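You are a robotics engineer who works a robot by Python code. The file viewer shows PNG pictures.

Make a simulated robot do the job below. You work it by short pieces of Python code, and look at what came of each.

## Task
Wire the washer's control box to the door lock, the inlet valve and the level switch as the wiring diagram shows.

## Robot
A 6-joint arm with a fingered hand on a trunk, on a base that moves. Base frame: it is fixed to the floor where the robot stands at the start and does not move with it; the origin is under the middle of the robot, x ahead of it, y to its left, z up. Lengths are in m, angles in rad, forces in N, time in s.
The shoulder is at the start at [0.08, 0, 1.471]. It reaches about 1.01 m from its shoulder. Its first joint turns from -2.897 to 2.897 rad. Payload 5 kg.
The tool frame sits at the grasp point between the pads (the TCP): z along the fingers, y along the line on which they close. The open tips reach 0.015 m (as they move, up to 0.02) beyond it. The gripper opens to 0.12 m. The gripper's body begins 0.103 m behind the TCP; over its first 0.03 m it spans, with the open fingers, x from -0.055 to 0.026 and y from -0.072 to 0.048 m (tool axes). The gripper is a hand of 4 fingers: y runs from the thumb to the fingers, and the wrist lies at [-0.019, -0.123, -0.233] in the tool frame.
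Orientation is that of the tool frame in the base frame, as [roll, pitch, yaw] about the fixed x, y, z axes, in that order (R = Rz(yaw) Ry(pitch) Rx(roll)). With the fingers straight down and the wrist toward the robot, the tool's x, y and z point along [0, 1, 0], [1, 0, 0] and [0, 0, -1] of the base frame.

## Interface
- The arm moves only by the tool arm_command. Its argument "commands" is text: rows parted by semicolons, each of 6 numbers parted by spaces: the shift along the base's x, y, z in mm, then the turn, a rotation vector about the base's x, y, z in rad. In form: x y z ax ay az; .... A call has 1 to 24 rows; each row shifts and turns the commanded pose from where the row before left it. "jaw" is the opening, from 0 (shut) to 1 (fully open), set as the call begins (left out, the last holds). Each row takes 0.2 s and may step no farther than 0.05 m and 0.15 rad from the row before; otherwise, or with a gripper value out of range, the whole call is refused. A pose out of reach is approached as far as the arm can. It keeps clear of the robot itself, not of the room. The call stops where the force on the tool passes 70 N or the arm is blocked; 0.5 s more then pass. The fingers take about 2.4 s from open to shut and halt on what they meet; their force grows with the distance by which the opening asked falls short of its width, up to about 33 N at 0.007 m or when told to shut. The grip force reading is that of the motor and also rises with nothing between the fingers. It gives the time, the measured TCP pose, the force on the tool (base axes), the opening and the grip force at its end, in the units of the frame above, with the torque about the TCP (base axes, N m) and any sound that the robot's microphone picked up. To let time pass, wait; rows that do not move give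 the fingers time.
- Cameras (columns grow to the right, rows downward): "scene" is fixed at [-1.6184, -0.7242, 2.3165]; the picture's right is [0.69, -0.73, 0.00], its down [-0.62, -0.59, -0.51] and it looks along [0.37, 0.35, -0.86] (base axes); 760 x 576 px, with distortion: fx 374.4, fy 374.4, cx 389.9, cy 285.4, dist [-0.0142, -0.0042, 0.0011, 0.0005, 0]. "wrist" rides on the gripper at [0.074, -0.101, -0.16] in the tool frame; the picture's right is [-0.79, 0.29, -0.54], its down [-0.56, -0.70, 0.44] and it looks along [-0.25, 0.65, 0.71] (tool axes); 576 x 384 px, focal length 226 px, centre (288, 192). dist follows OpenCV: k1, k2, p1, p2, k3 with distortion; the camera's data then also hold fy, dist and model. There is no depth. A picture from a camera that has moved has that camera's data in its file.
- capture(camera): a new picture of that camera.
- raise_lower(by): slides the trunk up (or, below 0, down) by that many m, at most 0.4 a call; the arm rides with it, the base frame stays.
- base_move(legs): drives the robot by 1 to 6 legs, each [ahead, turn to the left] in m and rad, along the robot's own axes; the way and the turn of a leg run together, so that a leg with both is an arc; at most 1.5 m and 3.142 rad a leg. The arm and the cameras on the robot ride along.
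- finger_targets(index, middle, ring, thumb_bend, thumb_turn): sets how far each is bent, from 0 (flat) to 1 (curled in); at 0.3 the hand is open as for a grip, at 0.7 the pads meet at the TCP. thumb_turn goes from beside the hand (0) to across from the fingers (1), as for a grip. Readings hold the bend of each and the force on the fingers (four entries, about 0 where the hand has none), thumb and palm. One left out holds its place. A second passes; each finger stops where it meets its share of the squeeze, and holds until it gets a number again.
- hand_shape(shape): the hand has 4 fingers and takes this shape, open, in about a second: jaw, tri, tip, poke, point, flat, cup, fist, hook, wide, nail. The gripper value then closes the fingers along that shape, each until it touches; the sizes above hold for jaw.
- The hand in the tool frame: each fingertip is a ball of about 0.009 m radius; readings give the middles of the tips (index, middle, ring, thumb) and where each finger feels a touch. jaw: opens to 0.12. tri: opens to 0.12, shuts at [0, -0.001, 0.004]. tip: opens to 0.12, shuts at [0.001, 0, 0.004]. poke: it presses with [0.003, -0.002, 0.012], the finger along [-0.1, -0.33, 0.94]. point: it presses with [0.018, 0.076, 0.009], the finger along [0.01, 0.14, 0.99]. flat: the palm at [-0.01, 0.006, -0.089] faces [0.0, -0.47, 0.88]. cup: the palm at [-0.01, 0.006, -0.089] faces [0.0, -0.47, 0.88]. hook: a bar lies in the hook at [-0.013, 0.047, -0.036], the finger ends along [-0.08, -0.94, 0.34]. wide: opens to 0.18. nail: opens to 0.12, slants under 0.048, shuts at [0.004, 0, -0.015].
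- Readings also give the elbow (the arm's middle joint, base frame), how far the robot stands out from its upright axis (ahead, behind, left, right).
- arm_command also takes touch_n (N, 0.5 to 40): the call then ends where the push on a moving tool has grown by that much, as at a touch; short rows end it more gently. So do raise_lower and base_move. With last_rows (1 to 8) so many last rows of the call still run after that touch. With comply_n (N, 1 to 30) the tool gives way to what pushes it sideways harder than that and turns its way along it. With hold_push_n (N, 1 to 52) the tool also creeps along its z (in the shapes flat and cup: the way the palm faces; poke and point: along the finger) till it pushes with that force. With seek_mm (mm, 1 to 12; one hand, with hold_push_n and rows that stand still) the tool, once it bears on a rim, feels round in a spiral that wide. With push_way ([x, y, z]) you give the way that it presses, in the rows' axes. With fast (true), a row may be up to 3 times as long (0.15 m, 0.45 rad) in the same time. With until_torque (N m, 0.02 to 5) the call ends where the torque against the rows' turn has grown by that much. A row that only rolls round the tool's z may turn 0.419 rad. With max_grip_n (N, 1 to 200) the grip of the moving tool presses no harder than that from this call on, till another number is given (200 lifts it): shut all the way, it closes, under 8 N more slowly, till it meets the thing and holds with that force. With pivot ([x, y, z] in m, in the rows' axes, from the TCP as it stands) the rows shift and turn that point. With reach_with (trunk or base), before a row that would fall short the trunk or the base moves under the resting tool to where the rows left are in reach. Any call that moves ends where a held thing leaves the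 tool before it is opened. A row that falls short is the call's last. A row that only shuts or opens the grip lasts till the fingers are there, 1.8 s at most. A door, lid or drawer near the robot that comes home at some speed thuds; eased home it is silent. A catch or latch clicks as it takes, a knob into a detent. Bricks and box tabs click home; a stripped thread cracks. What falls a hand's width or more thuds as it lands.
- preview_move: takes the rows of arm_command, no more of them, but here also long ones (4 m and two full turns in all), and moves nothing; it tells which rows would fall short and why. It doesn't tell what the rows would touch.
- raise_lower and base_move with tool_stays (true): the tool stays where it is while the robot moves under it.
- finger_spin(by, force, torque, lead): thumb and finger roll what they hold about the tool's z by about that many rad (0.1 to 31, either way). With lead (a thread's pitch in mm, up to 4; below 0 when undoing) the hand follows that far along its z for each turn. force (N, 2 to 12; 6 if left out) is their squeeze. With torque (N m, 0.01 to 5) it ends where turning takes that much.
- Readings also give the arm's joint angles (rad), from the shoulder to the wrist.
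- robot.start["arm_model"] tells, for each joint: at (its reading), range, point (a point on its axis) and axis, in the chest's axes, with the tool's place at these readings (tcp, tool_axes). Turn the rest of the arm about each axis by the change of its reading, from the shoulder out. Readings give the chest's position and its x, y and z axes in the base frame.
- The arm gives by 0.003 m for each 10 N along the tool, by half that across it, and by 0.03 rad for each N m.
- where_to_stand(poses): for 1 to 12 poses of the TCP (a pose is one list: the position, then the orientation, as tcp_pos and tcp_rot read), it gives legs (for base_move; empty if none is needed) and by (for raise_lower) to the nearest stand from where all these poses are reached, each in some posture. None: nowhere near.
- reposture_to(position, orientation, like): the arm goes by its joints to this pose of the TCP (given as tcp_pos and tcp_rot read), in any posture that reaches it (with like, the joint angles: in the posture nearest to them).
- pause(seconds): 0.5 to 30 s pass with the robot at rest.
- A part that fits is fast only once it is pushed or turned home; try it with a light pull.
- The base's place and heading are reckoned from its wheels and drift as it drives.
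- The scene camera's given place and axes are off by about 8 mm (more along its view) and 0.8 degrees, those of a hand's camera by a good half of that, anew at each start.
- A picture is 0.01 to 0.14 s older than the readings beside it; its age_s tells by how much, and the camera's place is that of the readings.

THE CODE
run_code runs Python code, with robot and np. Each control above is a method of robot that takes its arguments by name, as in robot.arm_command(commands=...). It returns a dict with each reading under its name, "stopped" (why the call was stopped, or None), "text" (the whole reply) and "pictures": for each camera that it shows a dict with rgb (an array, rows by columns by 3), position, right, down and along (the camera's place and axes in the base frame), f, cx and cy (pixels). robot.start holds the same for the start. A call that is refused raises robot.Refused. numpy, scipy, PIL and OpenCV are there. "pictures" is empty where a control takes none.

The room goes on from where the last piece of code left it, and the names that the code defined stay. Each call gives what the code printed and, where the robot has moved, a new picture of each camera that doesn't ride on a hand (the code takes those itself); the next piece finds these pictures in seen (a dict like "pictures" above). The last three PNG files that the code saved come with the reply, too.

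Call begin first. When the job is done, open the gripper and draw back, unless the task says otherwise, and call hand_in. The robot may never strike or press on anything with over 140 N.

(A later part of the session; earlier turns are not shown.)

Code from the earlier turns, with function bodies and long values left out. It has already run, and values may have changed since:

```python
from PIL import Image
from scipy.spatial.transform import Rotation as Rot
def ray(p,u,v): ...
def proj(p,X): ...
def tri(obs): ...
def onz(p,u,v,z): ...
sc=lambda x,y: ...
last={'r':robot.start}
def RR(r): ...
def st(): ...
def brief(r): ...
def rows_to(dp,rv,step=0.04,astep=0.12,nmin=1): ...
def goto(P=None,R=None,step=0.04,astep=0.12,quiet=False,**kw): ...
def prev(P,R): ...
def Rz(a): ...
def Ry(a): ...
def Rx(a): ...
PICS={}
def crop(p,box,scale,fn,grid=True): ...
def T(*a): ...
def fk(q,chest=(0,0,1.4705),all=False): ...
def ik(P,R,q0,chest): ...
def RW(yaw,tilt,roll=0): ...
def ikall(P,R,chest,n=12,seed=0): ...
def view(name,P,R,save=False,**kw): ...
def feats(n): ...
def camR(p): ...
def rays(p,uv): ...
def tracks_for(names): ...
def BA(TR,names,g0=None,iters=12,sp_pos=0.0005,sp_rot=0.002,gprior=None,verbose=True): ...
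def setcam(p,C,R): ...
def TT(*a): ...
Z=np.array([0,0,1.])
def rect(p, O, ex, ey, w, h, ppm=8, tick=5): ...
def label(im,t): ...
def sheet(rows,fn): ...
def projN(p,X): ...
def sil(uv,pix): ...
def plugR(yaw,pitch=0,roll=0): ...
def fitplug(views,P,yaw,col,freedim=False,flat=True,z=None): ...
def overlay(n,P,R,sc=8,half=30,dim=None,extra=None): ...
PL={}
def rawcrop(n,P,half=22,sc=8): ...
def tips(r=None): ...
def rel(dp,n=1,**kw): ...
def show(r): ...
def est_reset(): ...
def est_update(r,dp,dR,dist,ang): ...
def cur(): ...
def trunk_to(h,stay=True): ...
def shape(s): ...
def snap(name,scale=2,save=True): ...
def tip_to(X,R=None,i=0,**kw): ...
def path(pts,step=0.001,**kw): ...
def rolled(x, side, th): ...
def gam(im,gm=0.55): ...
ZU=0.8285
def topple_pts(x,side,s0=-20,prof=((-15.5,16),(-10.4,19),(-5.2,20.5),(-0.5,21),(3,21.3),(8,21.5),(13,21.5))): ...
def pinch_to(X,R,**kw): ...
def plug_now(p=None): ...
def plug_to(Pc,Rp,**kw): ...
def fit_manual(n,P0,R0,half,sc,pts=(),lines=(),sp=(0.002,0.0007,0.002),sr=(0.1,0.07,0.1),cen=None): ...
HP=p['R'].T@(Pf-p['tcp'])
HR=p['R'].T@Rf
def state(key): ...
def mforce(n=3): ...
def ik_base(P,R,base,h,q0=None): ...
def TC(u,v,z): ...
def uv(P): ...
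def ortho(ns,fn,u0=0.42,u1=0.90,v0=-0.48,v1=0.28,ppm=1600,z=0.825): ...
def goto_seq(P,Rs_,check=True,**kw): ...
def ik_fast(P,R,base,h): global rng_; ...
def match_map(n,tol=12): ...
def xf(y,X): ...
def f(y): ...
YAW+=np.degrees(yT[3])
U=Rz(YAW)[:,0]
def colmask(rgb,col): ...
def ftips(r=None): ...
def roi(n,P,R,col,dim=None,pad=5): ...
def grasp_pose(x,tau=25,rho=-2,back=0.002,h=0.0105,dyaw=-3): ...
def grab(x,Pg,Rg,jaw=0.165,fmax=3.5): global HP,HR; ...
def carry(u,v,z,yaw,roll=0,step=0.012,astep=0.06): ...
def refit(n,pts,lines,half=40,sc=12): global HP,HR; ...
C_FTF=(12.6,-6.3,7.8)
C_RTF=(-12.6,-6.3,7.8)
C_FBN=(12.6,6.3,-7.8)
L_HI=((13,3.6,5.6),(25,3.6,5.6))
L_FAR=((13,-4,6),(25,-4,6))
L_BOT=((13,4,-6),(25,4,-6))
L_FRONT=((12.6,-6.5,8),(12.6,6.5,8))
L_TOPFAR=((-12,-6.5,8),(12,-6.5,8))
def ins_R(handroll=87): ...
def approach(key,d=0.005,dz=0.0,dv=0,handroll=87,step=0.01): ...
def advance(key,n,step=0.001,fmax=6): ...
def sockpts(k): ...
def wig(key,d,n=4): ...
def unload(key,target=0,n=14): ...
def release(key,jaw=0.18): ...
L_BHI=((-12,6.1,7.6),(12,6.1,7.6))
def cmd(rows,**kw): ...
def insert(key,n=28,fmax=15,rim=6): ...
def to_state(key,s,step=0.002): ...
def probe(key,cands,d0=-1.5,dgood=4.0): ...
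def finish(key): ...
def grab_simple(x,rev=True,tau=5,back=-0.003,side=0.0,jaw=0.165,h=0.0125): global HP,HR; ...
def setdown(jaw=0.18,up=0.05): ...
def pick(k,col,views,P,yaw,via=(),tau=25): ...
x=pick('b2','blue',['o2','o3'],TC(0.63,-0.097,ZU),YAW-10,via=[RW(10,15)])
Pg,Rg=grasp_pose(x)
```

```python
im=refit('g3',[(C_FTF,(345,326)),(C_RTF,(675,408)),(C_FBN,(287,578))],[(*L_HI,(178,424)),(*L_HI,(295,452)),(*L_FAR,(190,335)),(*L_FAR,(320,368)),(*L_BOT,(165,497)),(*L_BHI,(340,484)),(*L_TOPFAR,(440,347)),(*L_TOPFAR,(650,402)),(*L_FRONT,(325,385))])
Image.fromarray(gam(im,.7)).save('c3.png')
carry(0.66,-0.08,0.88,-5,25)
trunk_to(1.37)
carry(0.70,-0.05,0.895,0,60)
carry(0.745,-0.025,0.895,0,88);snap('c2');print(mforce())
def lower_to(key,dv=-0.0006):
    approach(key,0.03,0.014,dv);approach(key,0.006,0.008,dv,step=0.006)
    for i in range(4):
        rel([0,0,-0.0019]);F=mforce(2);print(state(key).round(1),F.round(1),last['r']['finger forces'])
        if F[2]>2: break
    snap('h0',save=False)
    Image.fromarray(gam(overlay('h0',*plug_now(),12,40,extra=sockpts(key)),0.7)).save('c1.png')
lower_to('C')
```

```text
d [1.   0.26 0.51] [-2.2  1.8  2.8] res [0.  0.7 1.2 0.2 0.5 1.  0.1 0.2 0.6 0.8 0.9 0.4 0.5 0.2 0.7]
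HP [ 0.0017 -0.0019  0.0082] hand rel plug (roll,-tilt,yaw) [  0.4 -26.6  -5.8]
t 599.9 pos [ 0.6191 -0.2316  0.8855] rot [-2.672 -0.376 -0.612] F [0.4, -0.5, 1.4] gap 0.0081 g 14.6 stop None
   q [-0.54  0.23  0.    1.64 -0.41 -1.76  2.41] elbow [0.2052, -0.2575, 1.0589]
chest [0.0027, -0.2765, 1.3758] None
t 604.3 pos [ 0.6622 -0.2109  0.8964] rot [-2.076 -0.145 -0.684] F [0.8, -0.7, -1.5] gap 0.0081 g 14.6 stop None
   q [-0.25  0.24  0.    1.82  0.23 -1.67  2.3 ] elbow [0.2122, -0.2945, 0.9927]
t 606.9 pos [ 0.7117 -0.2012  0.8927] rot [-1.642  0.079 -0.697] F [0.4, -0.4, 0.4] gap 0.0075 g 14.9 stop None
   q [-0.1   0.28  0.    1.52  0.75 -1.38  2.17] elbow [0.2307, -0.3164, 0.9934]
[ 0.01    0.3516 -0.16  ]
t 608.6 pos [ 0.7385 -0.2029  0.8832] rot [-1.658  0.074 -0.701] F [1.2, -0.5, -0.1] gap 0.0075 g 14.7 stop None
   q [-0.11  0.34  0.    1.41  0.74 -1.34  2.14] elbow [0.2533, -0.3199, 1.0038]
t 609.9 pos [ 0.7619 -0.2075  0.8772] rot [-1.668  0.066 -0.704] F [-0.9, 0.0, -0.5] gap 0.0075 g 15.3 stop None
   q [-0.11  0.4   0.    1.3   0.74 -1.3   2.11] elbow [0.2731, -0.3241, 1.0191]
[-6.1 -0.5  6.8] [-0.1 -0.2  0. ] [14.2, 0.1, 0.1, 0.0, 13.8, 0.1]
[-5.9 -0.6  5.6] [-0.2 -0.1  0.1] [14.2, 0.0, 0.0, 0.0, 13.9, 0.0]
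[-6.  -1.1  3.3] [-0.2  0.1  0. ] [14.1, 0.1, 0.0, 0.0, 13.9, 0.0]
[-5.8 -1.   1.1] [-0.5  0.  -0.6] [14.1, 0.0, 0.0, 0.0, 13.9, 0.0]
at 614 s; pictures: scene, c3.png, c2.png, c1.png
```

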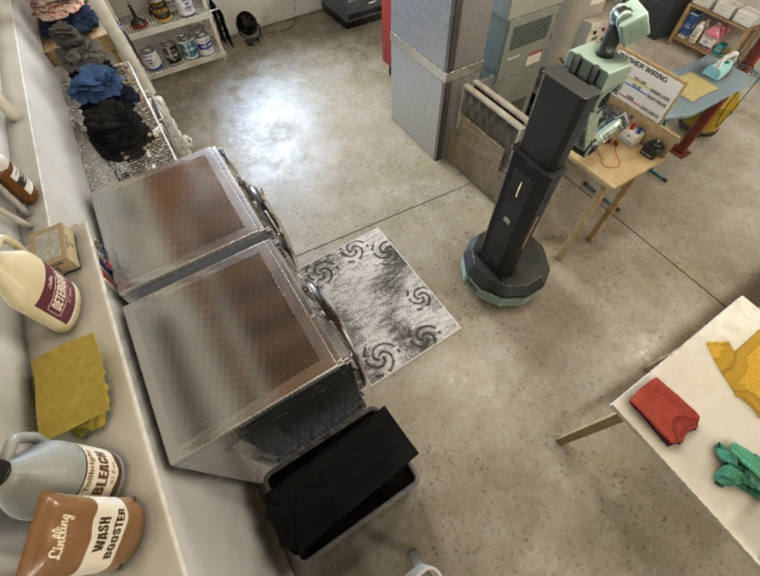

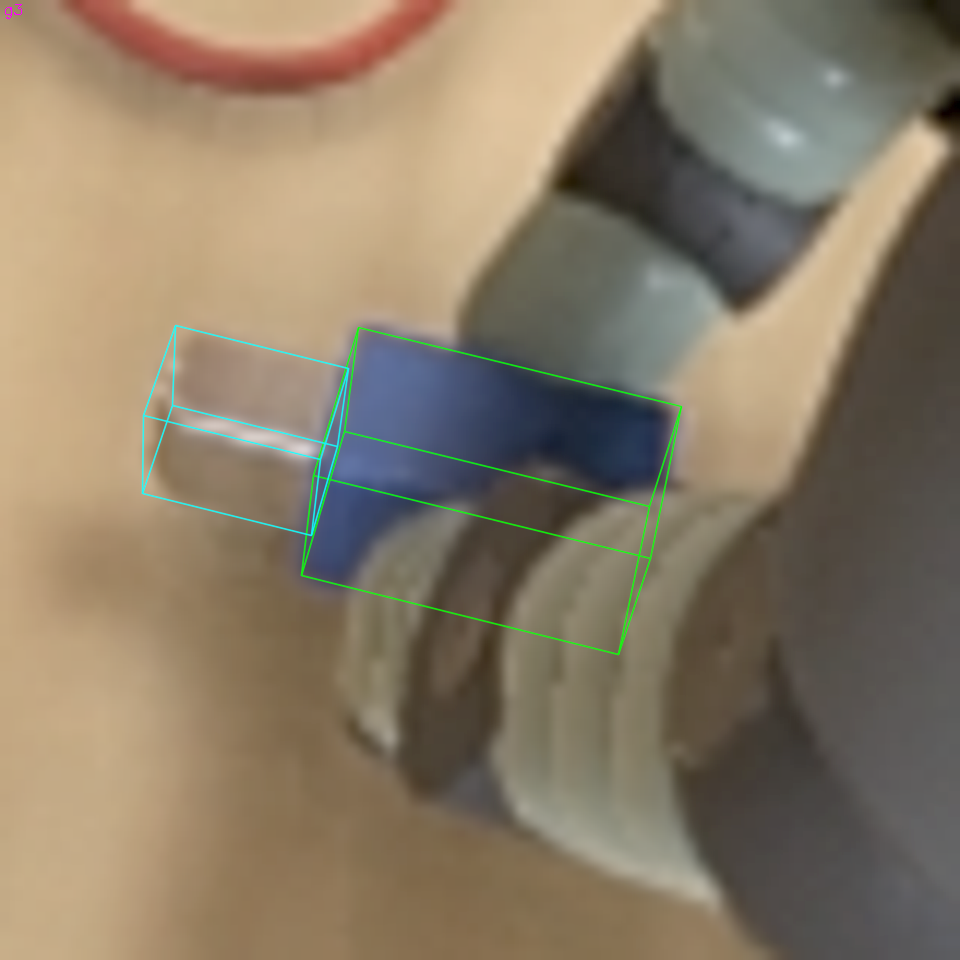

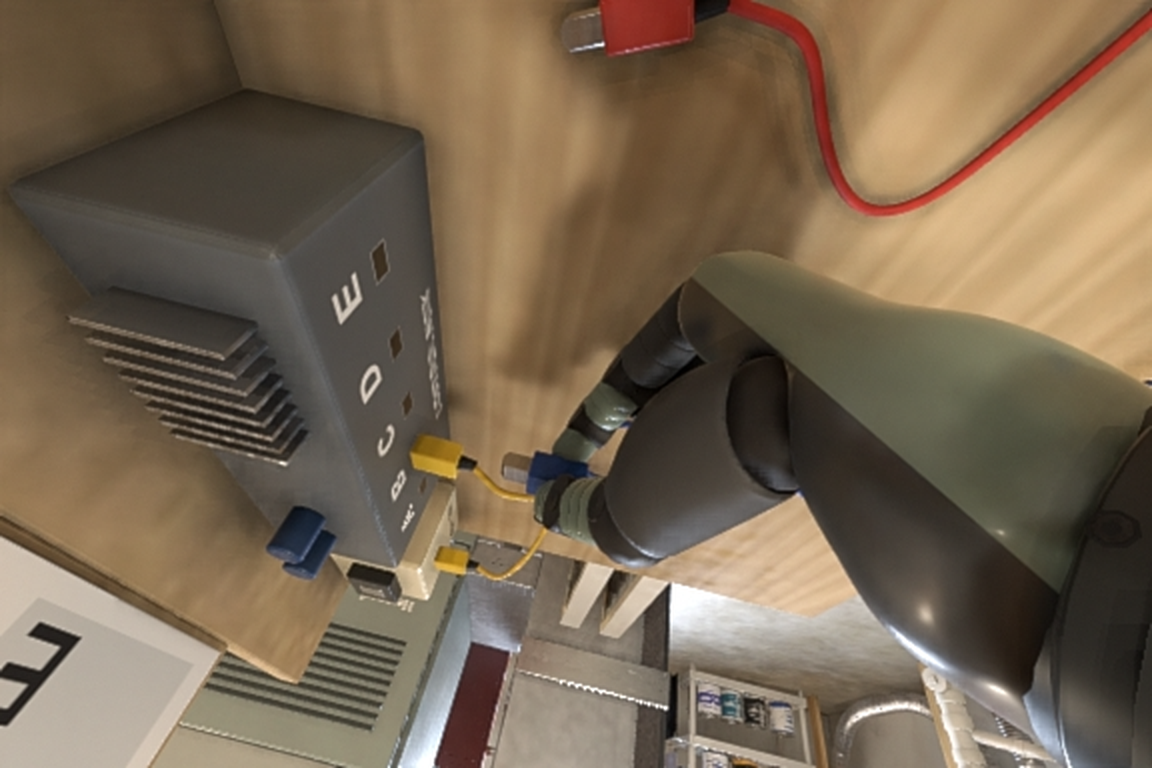

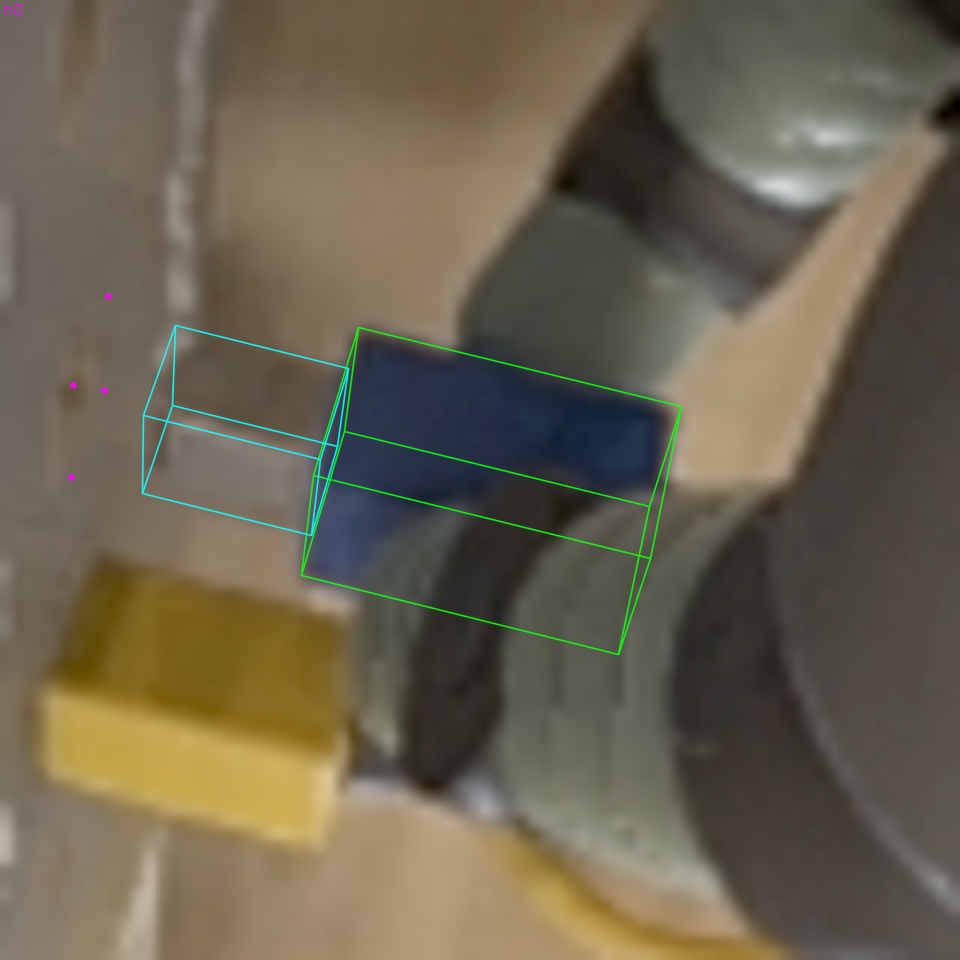

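```python
CANDS=[(-0.8,0.2),(-1.9,0.0),(0.4,-0.6),(-0.8,-1.2),(-0.8,1.6),(0.8,1.0),(-2.2,1.4),(1.7,0)]
ok=probe('C',CANDS)
if ok: insert('C')
```

```text
(-0.8, 0.2) [ 4.8 -0.1 -0.3] [-4.6 -1.8 -2. ] free depth 3.2 [0.0, 0.0]
[ 5.5 -0.6 -0.2] [-6.5 -2.2 -2.2] 33.2 [0.0, 0.1] 0.1
blocked
at 624 s; pictures: scene, c1.png
```

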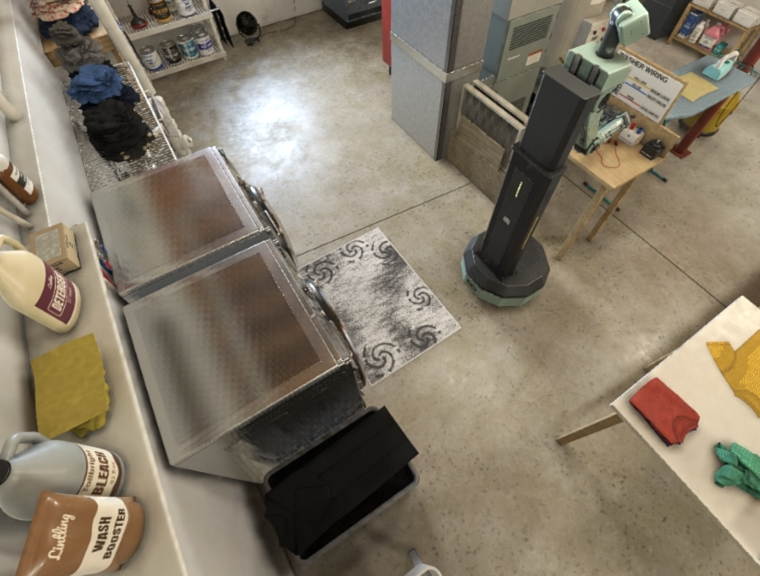

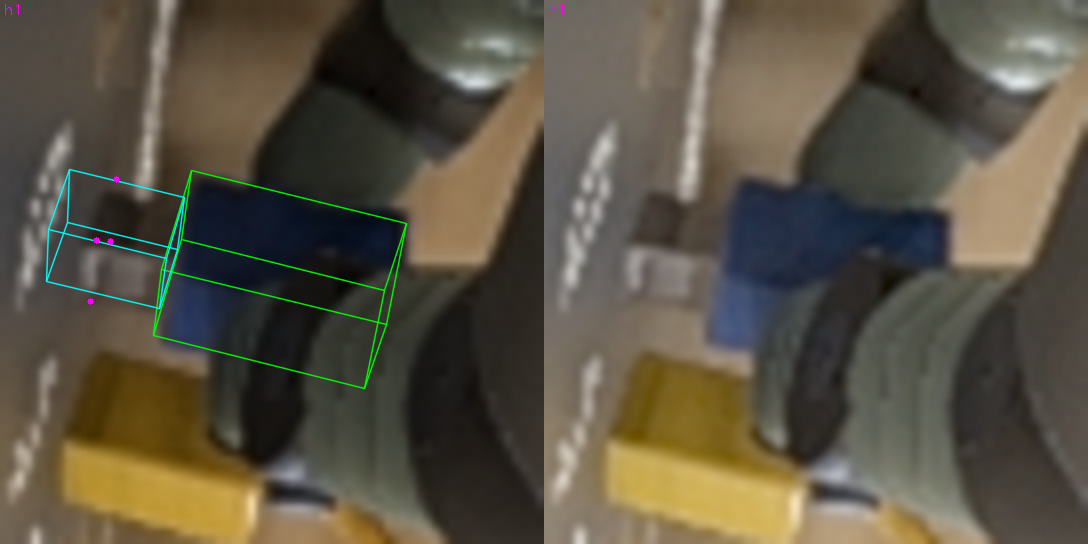

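```python
ims=[]
for d in ((-0.7,0.8,0.5),(0,0.8,0.5),(0,0.6,0.5)):
    wig('C',d);snap('h1',save=False);ims.append(gam(overlay('h1',*plug_now(),7,28),0.6))
sheet([ims],'c1.png')
```

```text
(-0.7, 0.8, 0.5) [4.5 0.1 0.1] [-4.  -2.5 -2.1] [33.7, 0.0, 0.1, 0.1, 31.8, 0.1]
(0, 0.8, 0.5) [4.2 0.8 0.4] [-4.5 -2.2 -3.4] [34.5, 0.0, 0.0, 0.0, 31.5, 0.0]
(0, 0.6, 0.5) [4.3 0.6 0.5] [-3.6 -3.2 -3.6] [35.1, 0.0, 0.0, 0.0, 31.6, 0.0]
at 628 s; pictures: scene, c1.png
```

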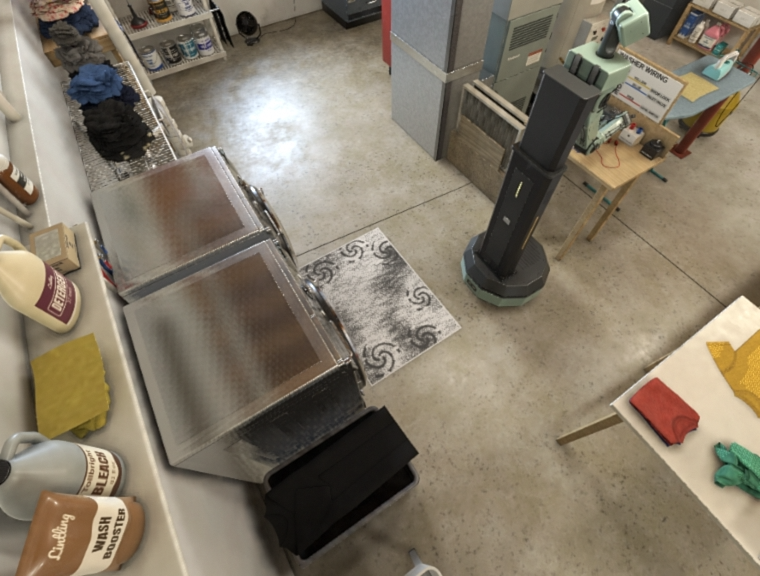

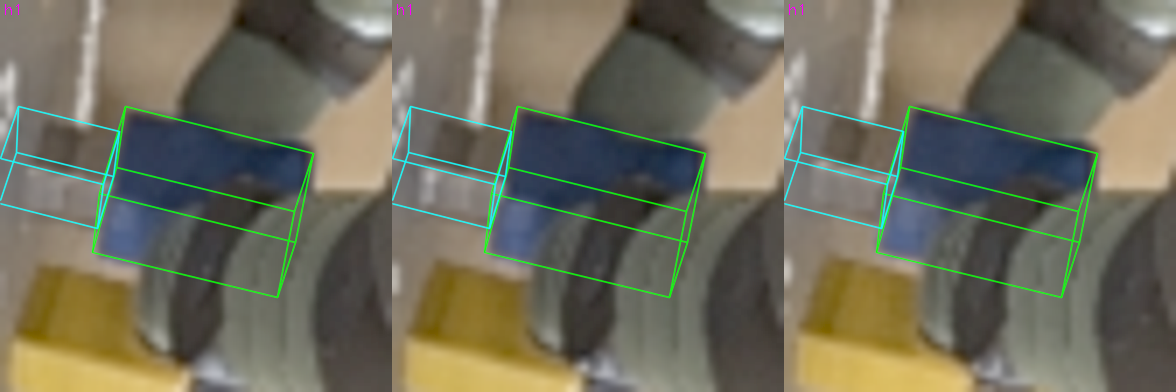

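```python
for d in ((-1,-1.5,-1.2),(-1,-0.7,-0.5),(-1.5,0,0),(-2,0,0),(-3,0,0)):
    wig('C',d)
print(ftips())
rel(-U*0.012,4);st();snap('h2',save=False)
Image.fromarray(gam(overlay('h2',*plug_now(),12,40,extra=sockpts('C')),0.6)).save('c1.png')
```

```text
(-1, -1.5, -1.2) [ 6.3 -0.2 -0.3] [-1.8 -1.4 -2.6] [34.5, 0.0, 0.0, 0.0, 31.9, 0.1]
(-1, -0.7, -0.5) [ 5.9 -0.7 -0.7] [-0.6 -0.9 -1.4] [33.8, 0.1, 0.0, 0.1, 32.5, 0.1]
(-1.5, 0, 0) [ 4.1 -0.5 -0.6] [ 1.5 -0.5 -0.2] [16.0, 0.0, 0.1, 0.1, 15.6, 0.0]
(-2, 0, 0) [ 2.1 -0.3 -0.4] [ 0.2 -0.  -0.2] [15.7, 0.0, 0.0, 0.0, 15.6, 0.0]
(-3, 0, 0) [-1.9 -0.  -0.2] [ 0.1  0.2 -0.2] [15.8, 0.0, 0.0, 0.0, 15.7, 0.0]
[[ 0.0034  0.0124  0.0061]
 [-0.0011 -0.0139  0.0024]]
at 636 s; pictures: scene, c1.png
```

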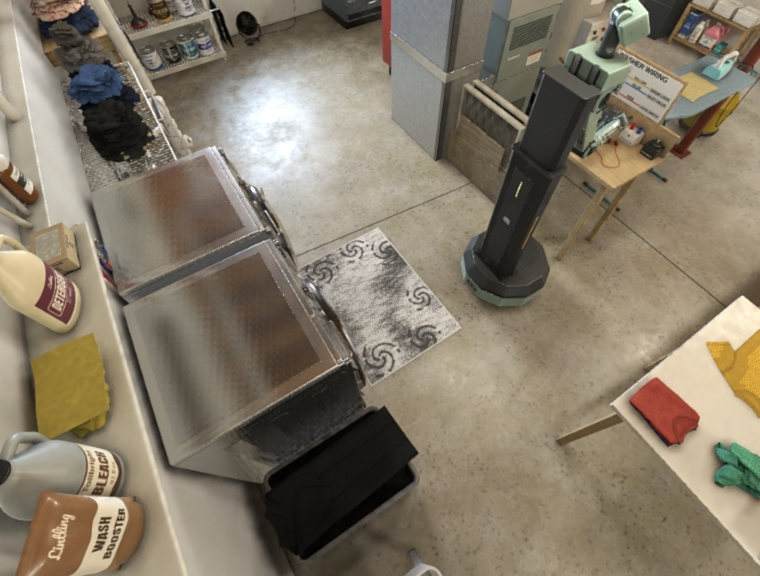

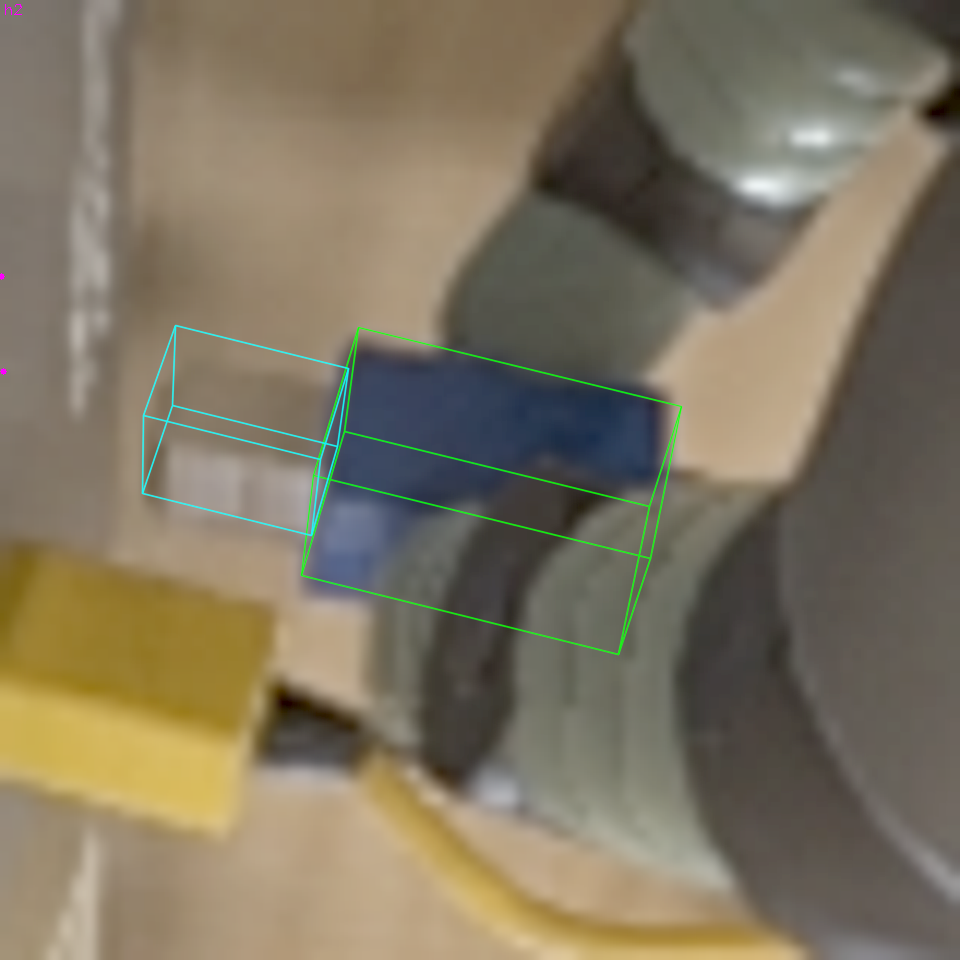

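```python
im=refit('h2',[(C_FTF,(345,345)),(C_RTF,(668,390)),(C_FBN,(303,590))],[(*L_HI,(175,442)),(*L_HI,(305,462)),(*L_FAR,(200,360)),(*L_FAR,(320,385)),(*L_BOT,(170,513)),(*L_BOT,(295,535)),(*L_BHI,(340,492)),(*L_TOPFAR,(430,352)),(*L_TOPFAR,(650,385)),(*L_FRONT,(325,410))])
Image.fromarray(gam(im,.6)).save('c3.png')
print(Rot.from_matrix(plugR(YAW,0,90).T@plug_now()[1]).as_euler('xyz',degrees=True),state('C'))
```

```text
d [ 0.48  0.09 -1.64] [-1.6  2.4  3.7] res [0.5 0.8 0.1 0.6 0.7 1.6 0.7 1.  1.  2.  1.3 1.1 0.1 0.2 0.4 0.2]
HP [ 0.0014 -0.0009  0.0099] hand rel plug (roll,-tilt,yaw) [  2.3 -28.8  -9.4]
[-5.2482  2.5715  3.4244] [-13.5565   2.68     0.309 ]
at 636 s; pictures: c3.png
```

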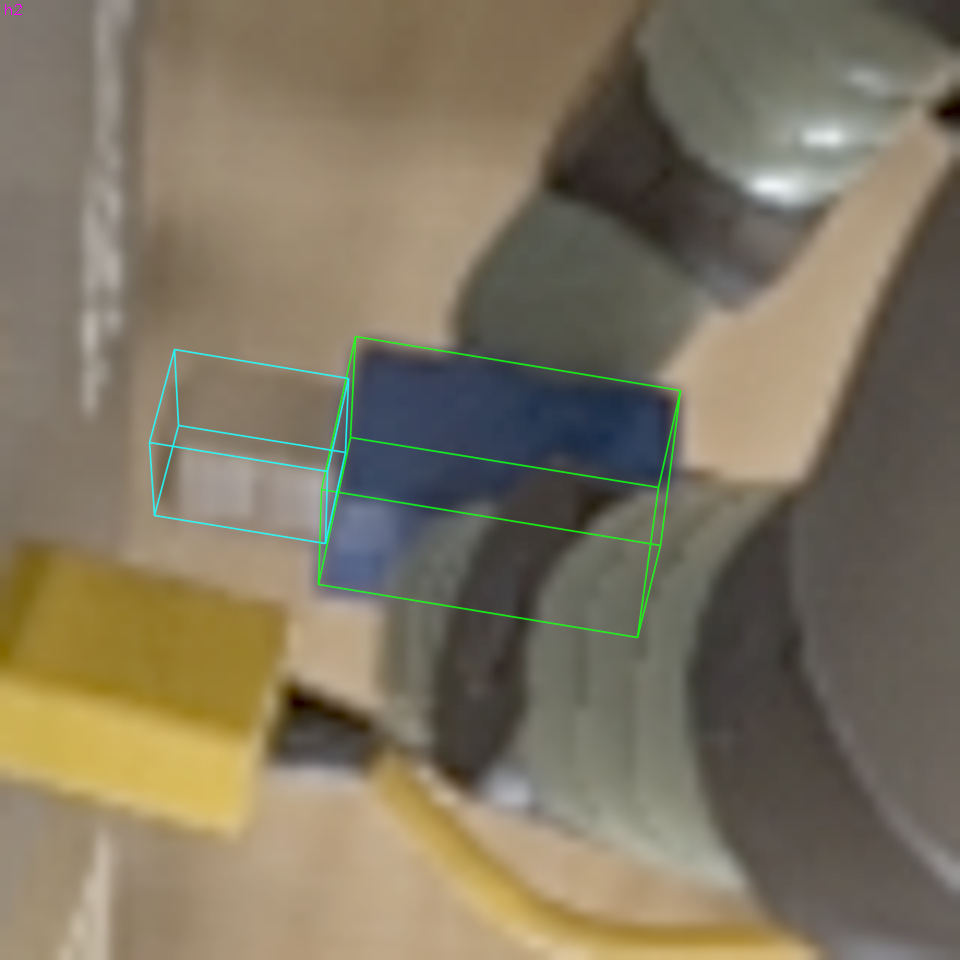

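```python
approach('C',0.010,0.003,0.002,step=0.004);st();print(state('C'),mforce(),last['r']['finger forces'])
ok=probe('C',[(1.8,0.0),(0.6,0.0),(1.8,1.2),(3,-0.5),(0.6,1.2)])
snap('h1',save=False);Image.fromarray(gam(overlay('h1',*plug_now(),9,34,extra=sockpts('C')),0.6)).save('c1.png')
```

```text
t 637.1 pos [ 0.7571 -0.2052  0.874 ] rot [-1.696  0.122 -0.753] F [-0.4, 0.8, -0.6] gap 0.005 g 14.8 stop None
   q [-0.12  0.39  0.    1.33  0.71 -1.32  2.22] elbow [0.2709, -0.3179, 1.0159]
[-10.2859   1.8173   3.1797] [ 0.0371 -0.1145 -0.22  ] [15.8, 0.0, 0.1, 0.0, 15.7, 0.1]
(1.8, 0.0) [5.2 1.7 0.8] [-1.3 -1.5 -1.2] free depth 4.8 [0.0, 0.0]
at 648 s; pictures: scene, c1.png
```

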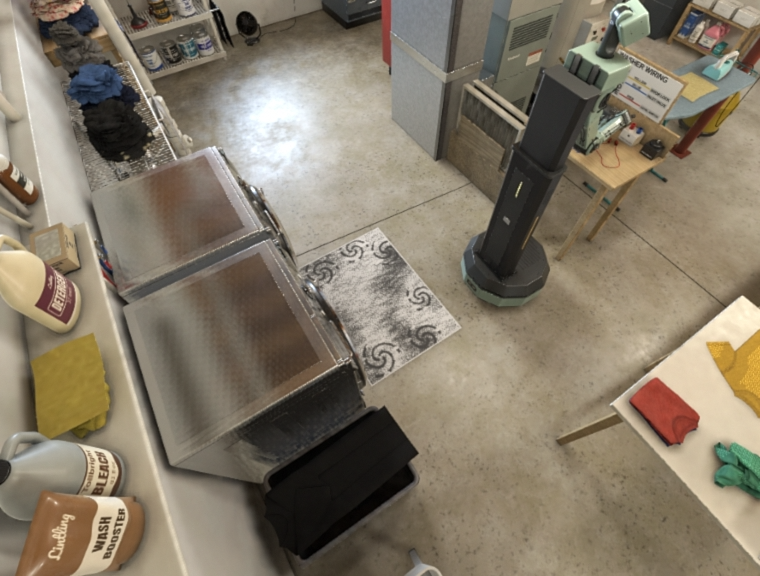

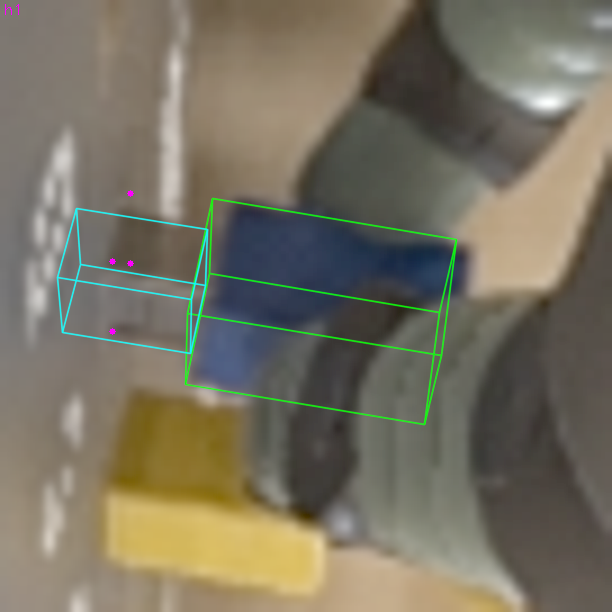

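```python
wig('C',(0,-0.4,-0.3))
insert('C',rim=8)
```

```text
(0, -0.4, -0.3) [5.2 1.  0.5] [-0.5 -1.2 -0.7] [18.1, 0.0, 0.1, 0.1, 17.3, 0.0]
[6.  1.  0.3] [-1.9 -1.5 -1.5] 33.0 [0.0, 0.0] 0.0
[6.8 1.1 0.3] [-3.5 -1.1 -2.2] 32.2 [0.1, 0.0] 0.1
[ 7.6  0.6 -0.1] [-4.  -2.2 -1.9] 33.1 [0.0, 0.0] 0.0
[ 8.3  0.2 -0.5] [-4.7 -2.9 -0.9] 33.4 [0.0, 0.1] 0.1
[ 9.1 -0.1 -0.7] [-6.2 -2.1 -1.4] 33.1 [0.0, 0.1] 0.0
[ 9.4 -0.1 -1. ] [-7.3 -2.7 -1.5] 33.6 [0.1, 0.1] 0.0
[ 9.8 -0.2 -1.4] [-8.  -3.3 -1.1] 32.8 [0.0, 0.1] 0.1
[10.2 -0.7 -1.9] [-8.3 -2.3 -1.1] 33.1 [0.0, 0.1] 0.0
[10.5 -0.7 -2.3] [-8.5 -2.4 -1. ] 33.1 [0.0, 0.1] 0.0
[11.  -0.2 -2.6] [-11.3  -3.4  -0.5] 33.1 [0.0, 0.0] 0.0
[11.5 -0.1 -2.7] [-12.7  -2.5  -1.9] 32.9 [0.0, 0.0] 0.0
[ 9.3 -1.1 -3.1] [-14.5  -3.4  -1.6] 33.0 [0.1, 0.0] 0.0
[ 9.4 -0.9 -3.1] [-14.8  -3.4  -1.5] 33.3 [0.0, 0.0] 0.0
[ 9.6 -0.7 -3.1] [-16.4  -4.8  -1.3] 33.6 [0.0, 0.0] 0.0
blocked
at 666 s; pictures: scene, c1.png
```

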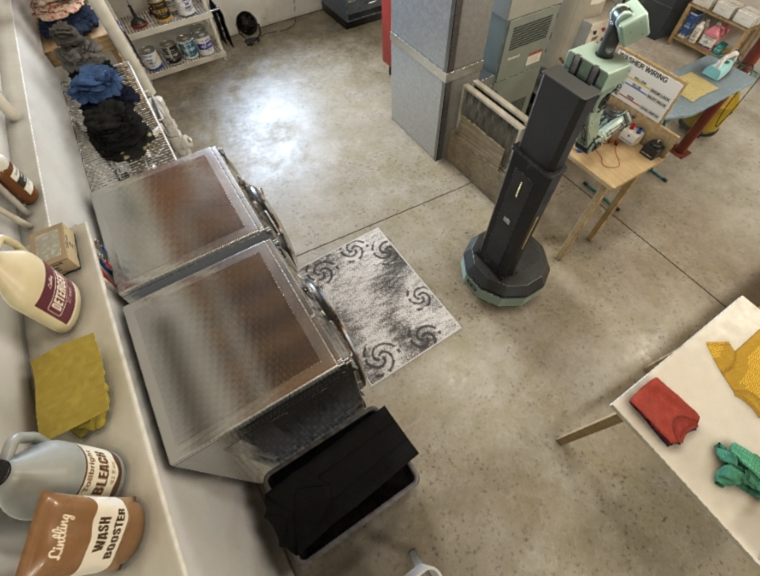

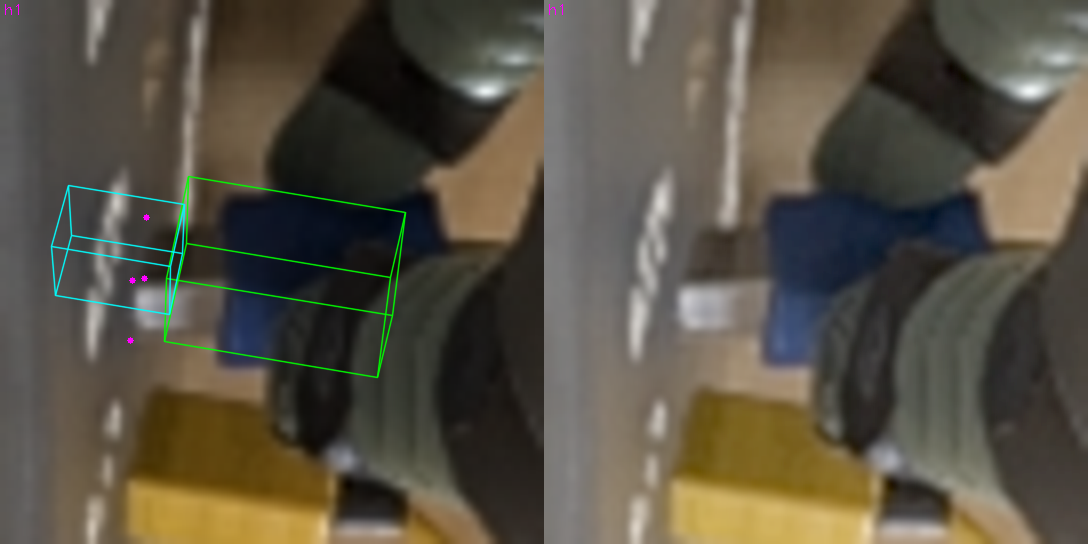

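```python
print(ftips(),last['r']['touch'])
for d in ((-2,0,0.5),(-2,0,0.5),(-2,0,0.5),(-2,0,0),(-2,0,0),(-3,0,0),(-3,0,0)):
    wig('C',d,2)
rel(-U*0.015+Z*0.005,5);st();print(ftips(),last['r']['grasp_force']);snap('h2',save=False)
Image.fromarray(gam(overlay('h2',*plug_now(),12,40),0.6)).save('c1.png')
```

```text
[[ 0.0019  0.0145  0.007 ]
 [-0.007  -0.0093  0.0021]] [[0.0001, 0.0102, 0.0055], None, None, [-0.0036, -0.0028, 0.0041]]
(-2, 0, 0.5) [ 8.3 -0.8 -2.6] [-12.   -4.   -1.2] [36.2, 0.1, 0.0, 0.0, 37.8, 0.1]
(-2, 0, 0.5) [10.  -0.6 -3. ] [-10.   -4.1  -1.9] [37.3, 0.0, 0.1, 0.0, 37.5, 0.1]
(-2, 0, 0.5) [ 8.7 -0.3 -1.8] [-7.3 -3.8 -0.8] [36.7, 0.1, 0.0, 0.0, 36.9, 0.0]
(-2, 0, 0) [ 7.8  0.2 -1.1] [-4.8 -2.7 -0.3] [36.2, 0.0, 0.0, 0.0, 36.3, 0.0]
(-2, 0, 0) [ 8.9  1.4 -0.5] [-1.5 -2.  -1. ] [34.4, 0.0, 0.1, 0.1, 33.4, 0.1]
(-3, 0, 0) [ 6.7  1.3 -0. ] [ 2.4 -2.  -1.7] [35.0, 0.0, 0.1, 0.0, 33.0, 0.0]
(-3, 0, 0) [ 3.1  1.2 -0.4] [ 0.2  0.  -0.5] [19.1, 0.0, 0.1, 0.0, 19.1, 0.0]
[[ 0.0015  0.0107  0.0055]
 [-0.0082 -0.013   0.0027]] 14.3
at 678 s; pictures: scene, c1.png
```

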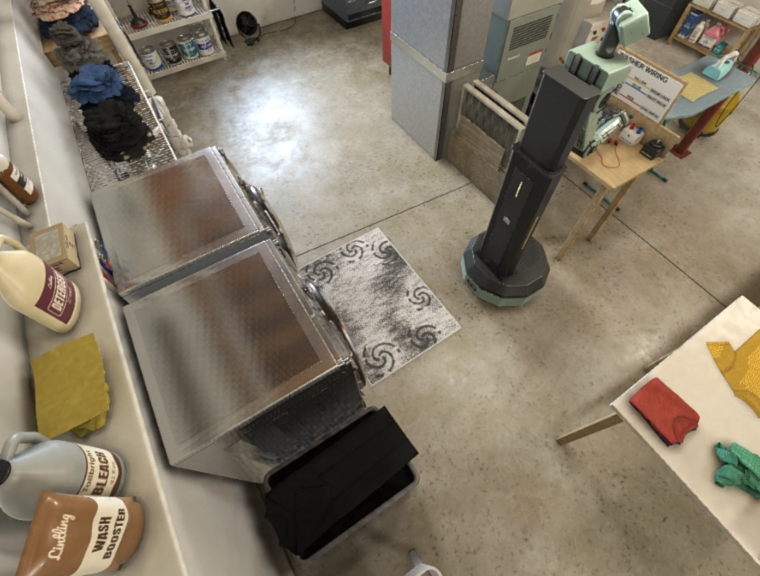

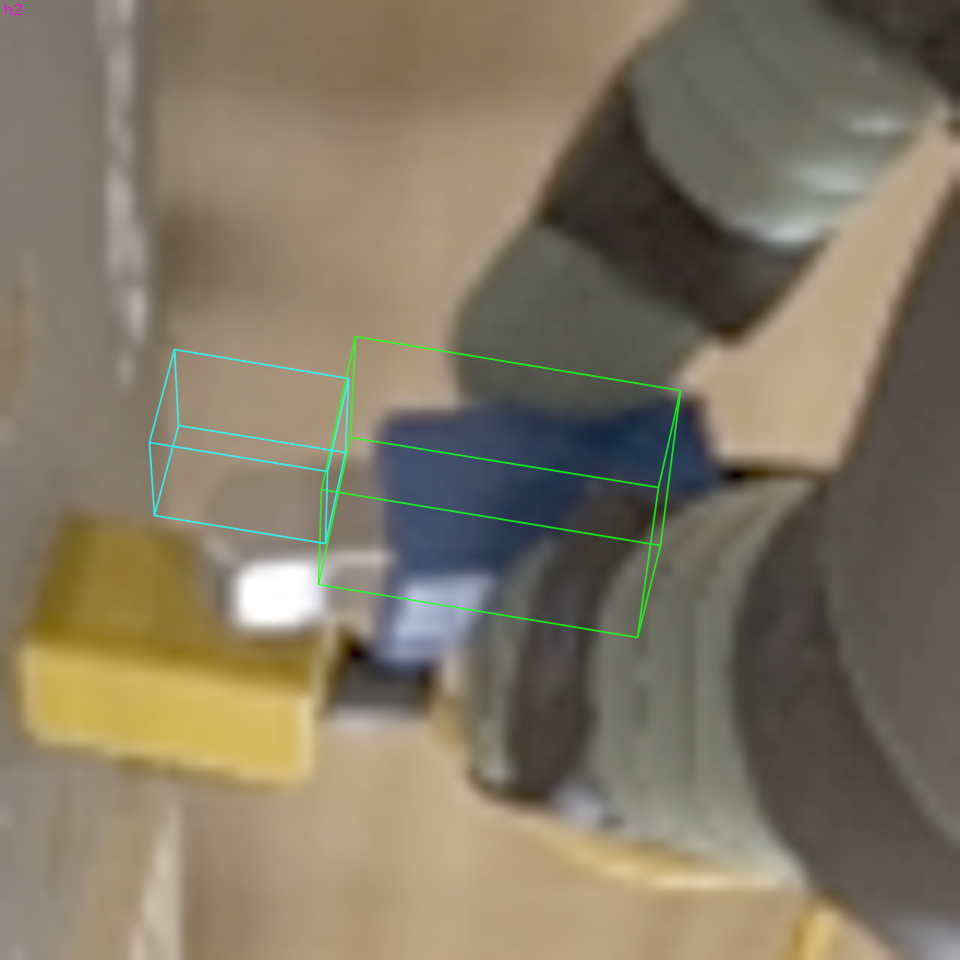

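```python
HR=HR@Rz(11);HP=HP+[-0.004,-0.002,0]
rel(-U*0.02+Z*0.02,4)
carry(0.70,-0.06,0.895,0,50)
trunk_to(1.44)
carry(0.655,-0.085,0.87,8,10)
carry(0.645,-0.088,0.842,8,0);snap('c2')
setdown()
view('o2',TC(0.60,-0.17,0.94),RW(60,8),True)
view('o3',TC(0.66,-0.12,0.94),RW(65,5))
ortho(['o1','o2','o3'][1:],'c1.png')
```

```text
t 685.4 pos [ 0.6616 -0.2255  0.8998] rot [-2.304 -0.058 -0.844] F [0.3, -0.3, -0.1] gap 0.0 g 14.6 stop None
   q [-0.32  0.36  0.    1.74  0.08 -1.91  2.51] elbow [0.2582, -0.2827, 1.0077]
chest [0.0033, -0.2753, 1.4368] None
t 690.8 pos [ 0.6148 -0.2366  0.8789] rot [-2.914 -0.433 -0.547] F [-0.7, -0.2, -0.4] gap 0.0 g 14.7 stop None
   q [-0.62  0.3   0.    1.5  -0.61 -1.86  2.42] elbow [0.229, -0.2342, 1.0628]
t 692.1 pos [ 0.6029 -0.2346  0.85  ] rot [-3.1   -0.498 -0.47 ] F [-0.3, -0.1, 0.8] gap 0.0 g 14.3 stop None
   q [-0.7   0.32  0.    1.32 -0.75 -1.84  2.51] elbow [0.2296, -0.225, 1.0627]
  >> stopped in row 1: the held thing left the tool; the commanded pose is now the measured one
STOPPED stopped in row 1: the held thing left the tool; the commanded pose is now the measured one
down 0.8274489100834472 [-0.0471  0.595   0.28  ]
o2 [ 0.5448 -0.3033  0.9413] [-0.27 -0.04  0.    2.15 -0.22 -1.48  0.55] 1.4368
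o3 [ 0.6146 -0.2682  0.9384] [-0.35  0.13  0.    1.94 -0.26 -1.47  0.52] 1.4372
at 708 s; pictures: scene, c2.png, o2.png, c1.png
```

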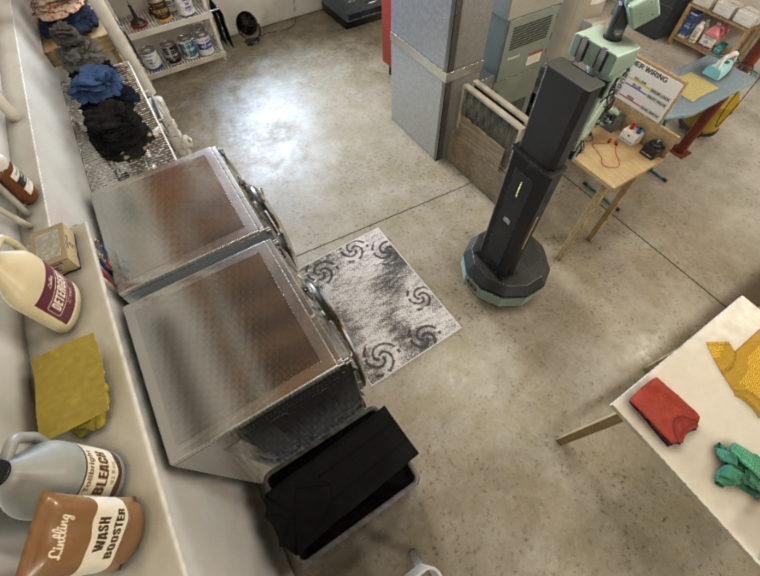

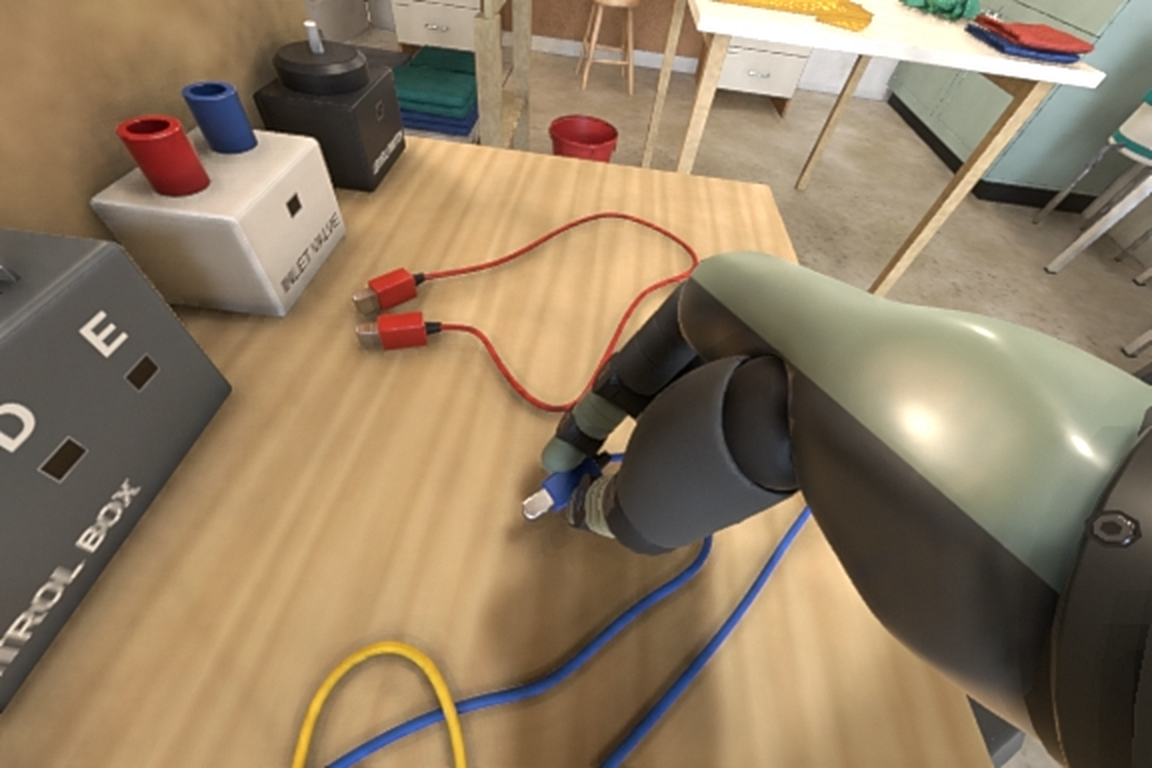

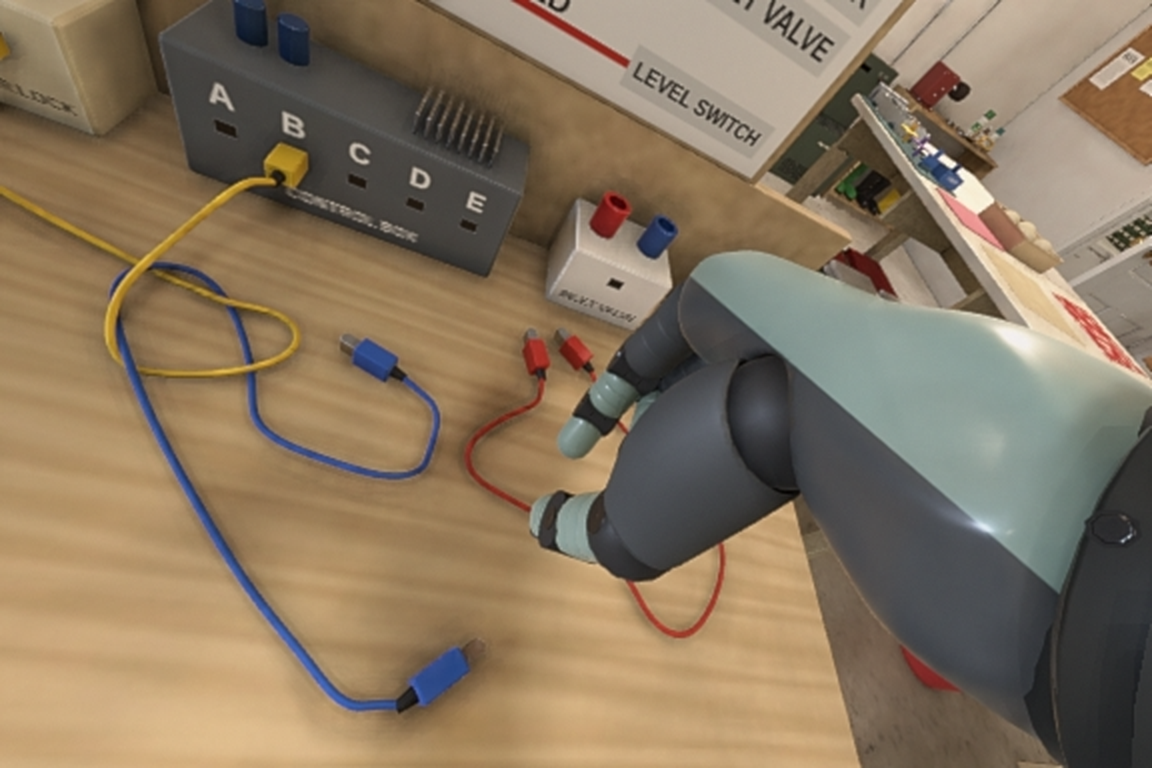

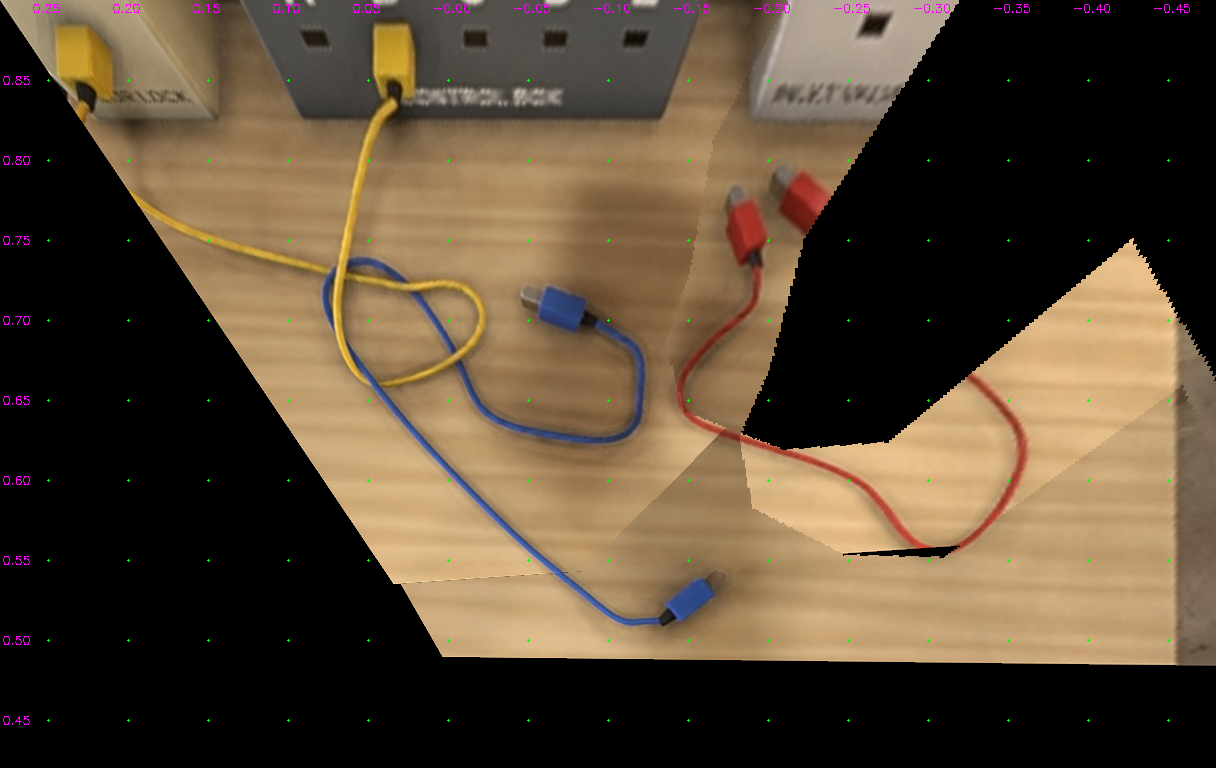

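```python
x=pick('b2','blue',['o2','o3'],TC(0.705,-0.07,ZU),YAW+72)
```

```text
[ 670.2867 -228.9022  828.5      56.3191] 11.927121209686236 [ 0.7049 -0.0697  0.8285]
t 710.0 pos [ 0.6676 -0.2322  0.8685] rot [ 3.11  -0.434  0.946] F [0.4, 0.8, 0.3] gap 0.0216 g 0.1 stop None
   q [-0.36  0.1   0.    1.69 -0.21 -1.02  0.93] elbow [0.1577, -0.2872, 1.032]
[ 670.5731 -229.2019  828.5      58.1894] 13.323945041953563
at 712 s; pictures: scene, c1.png
```

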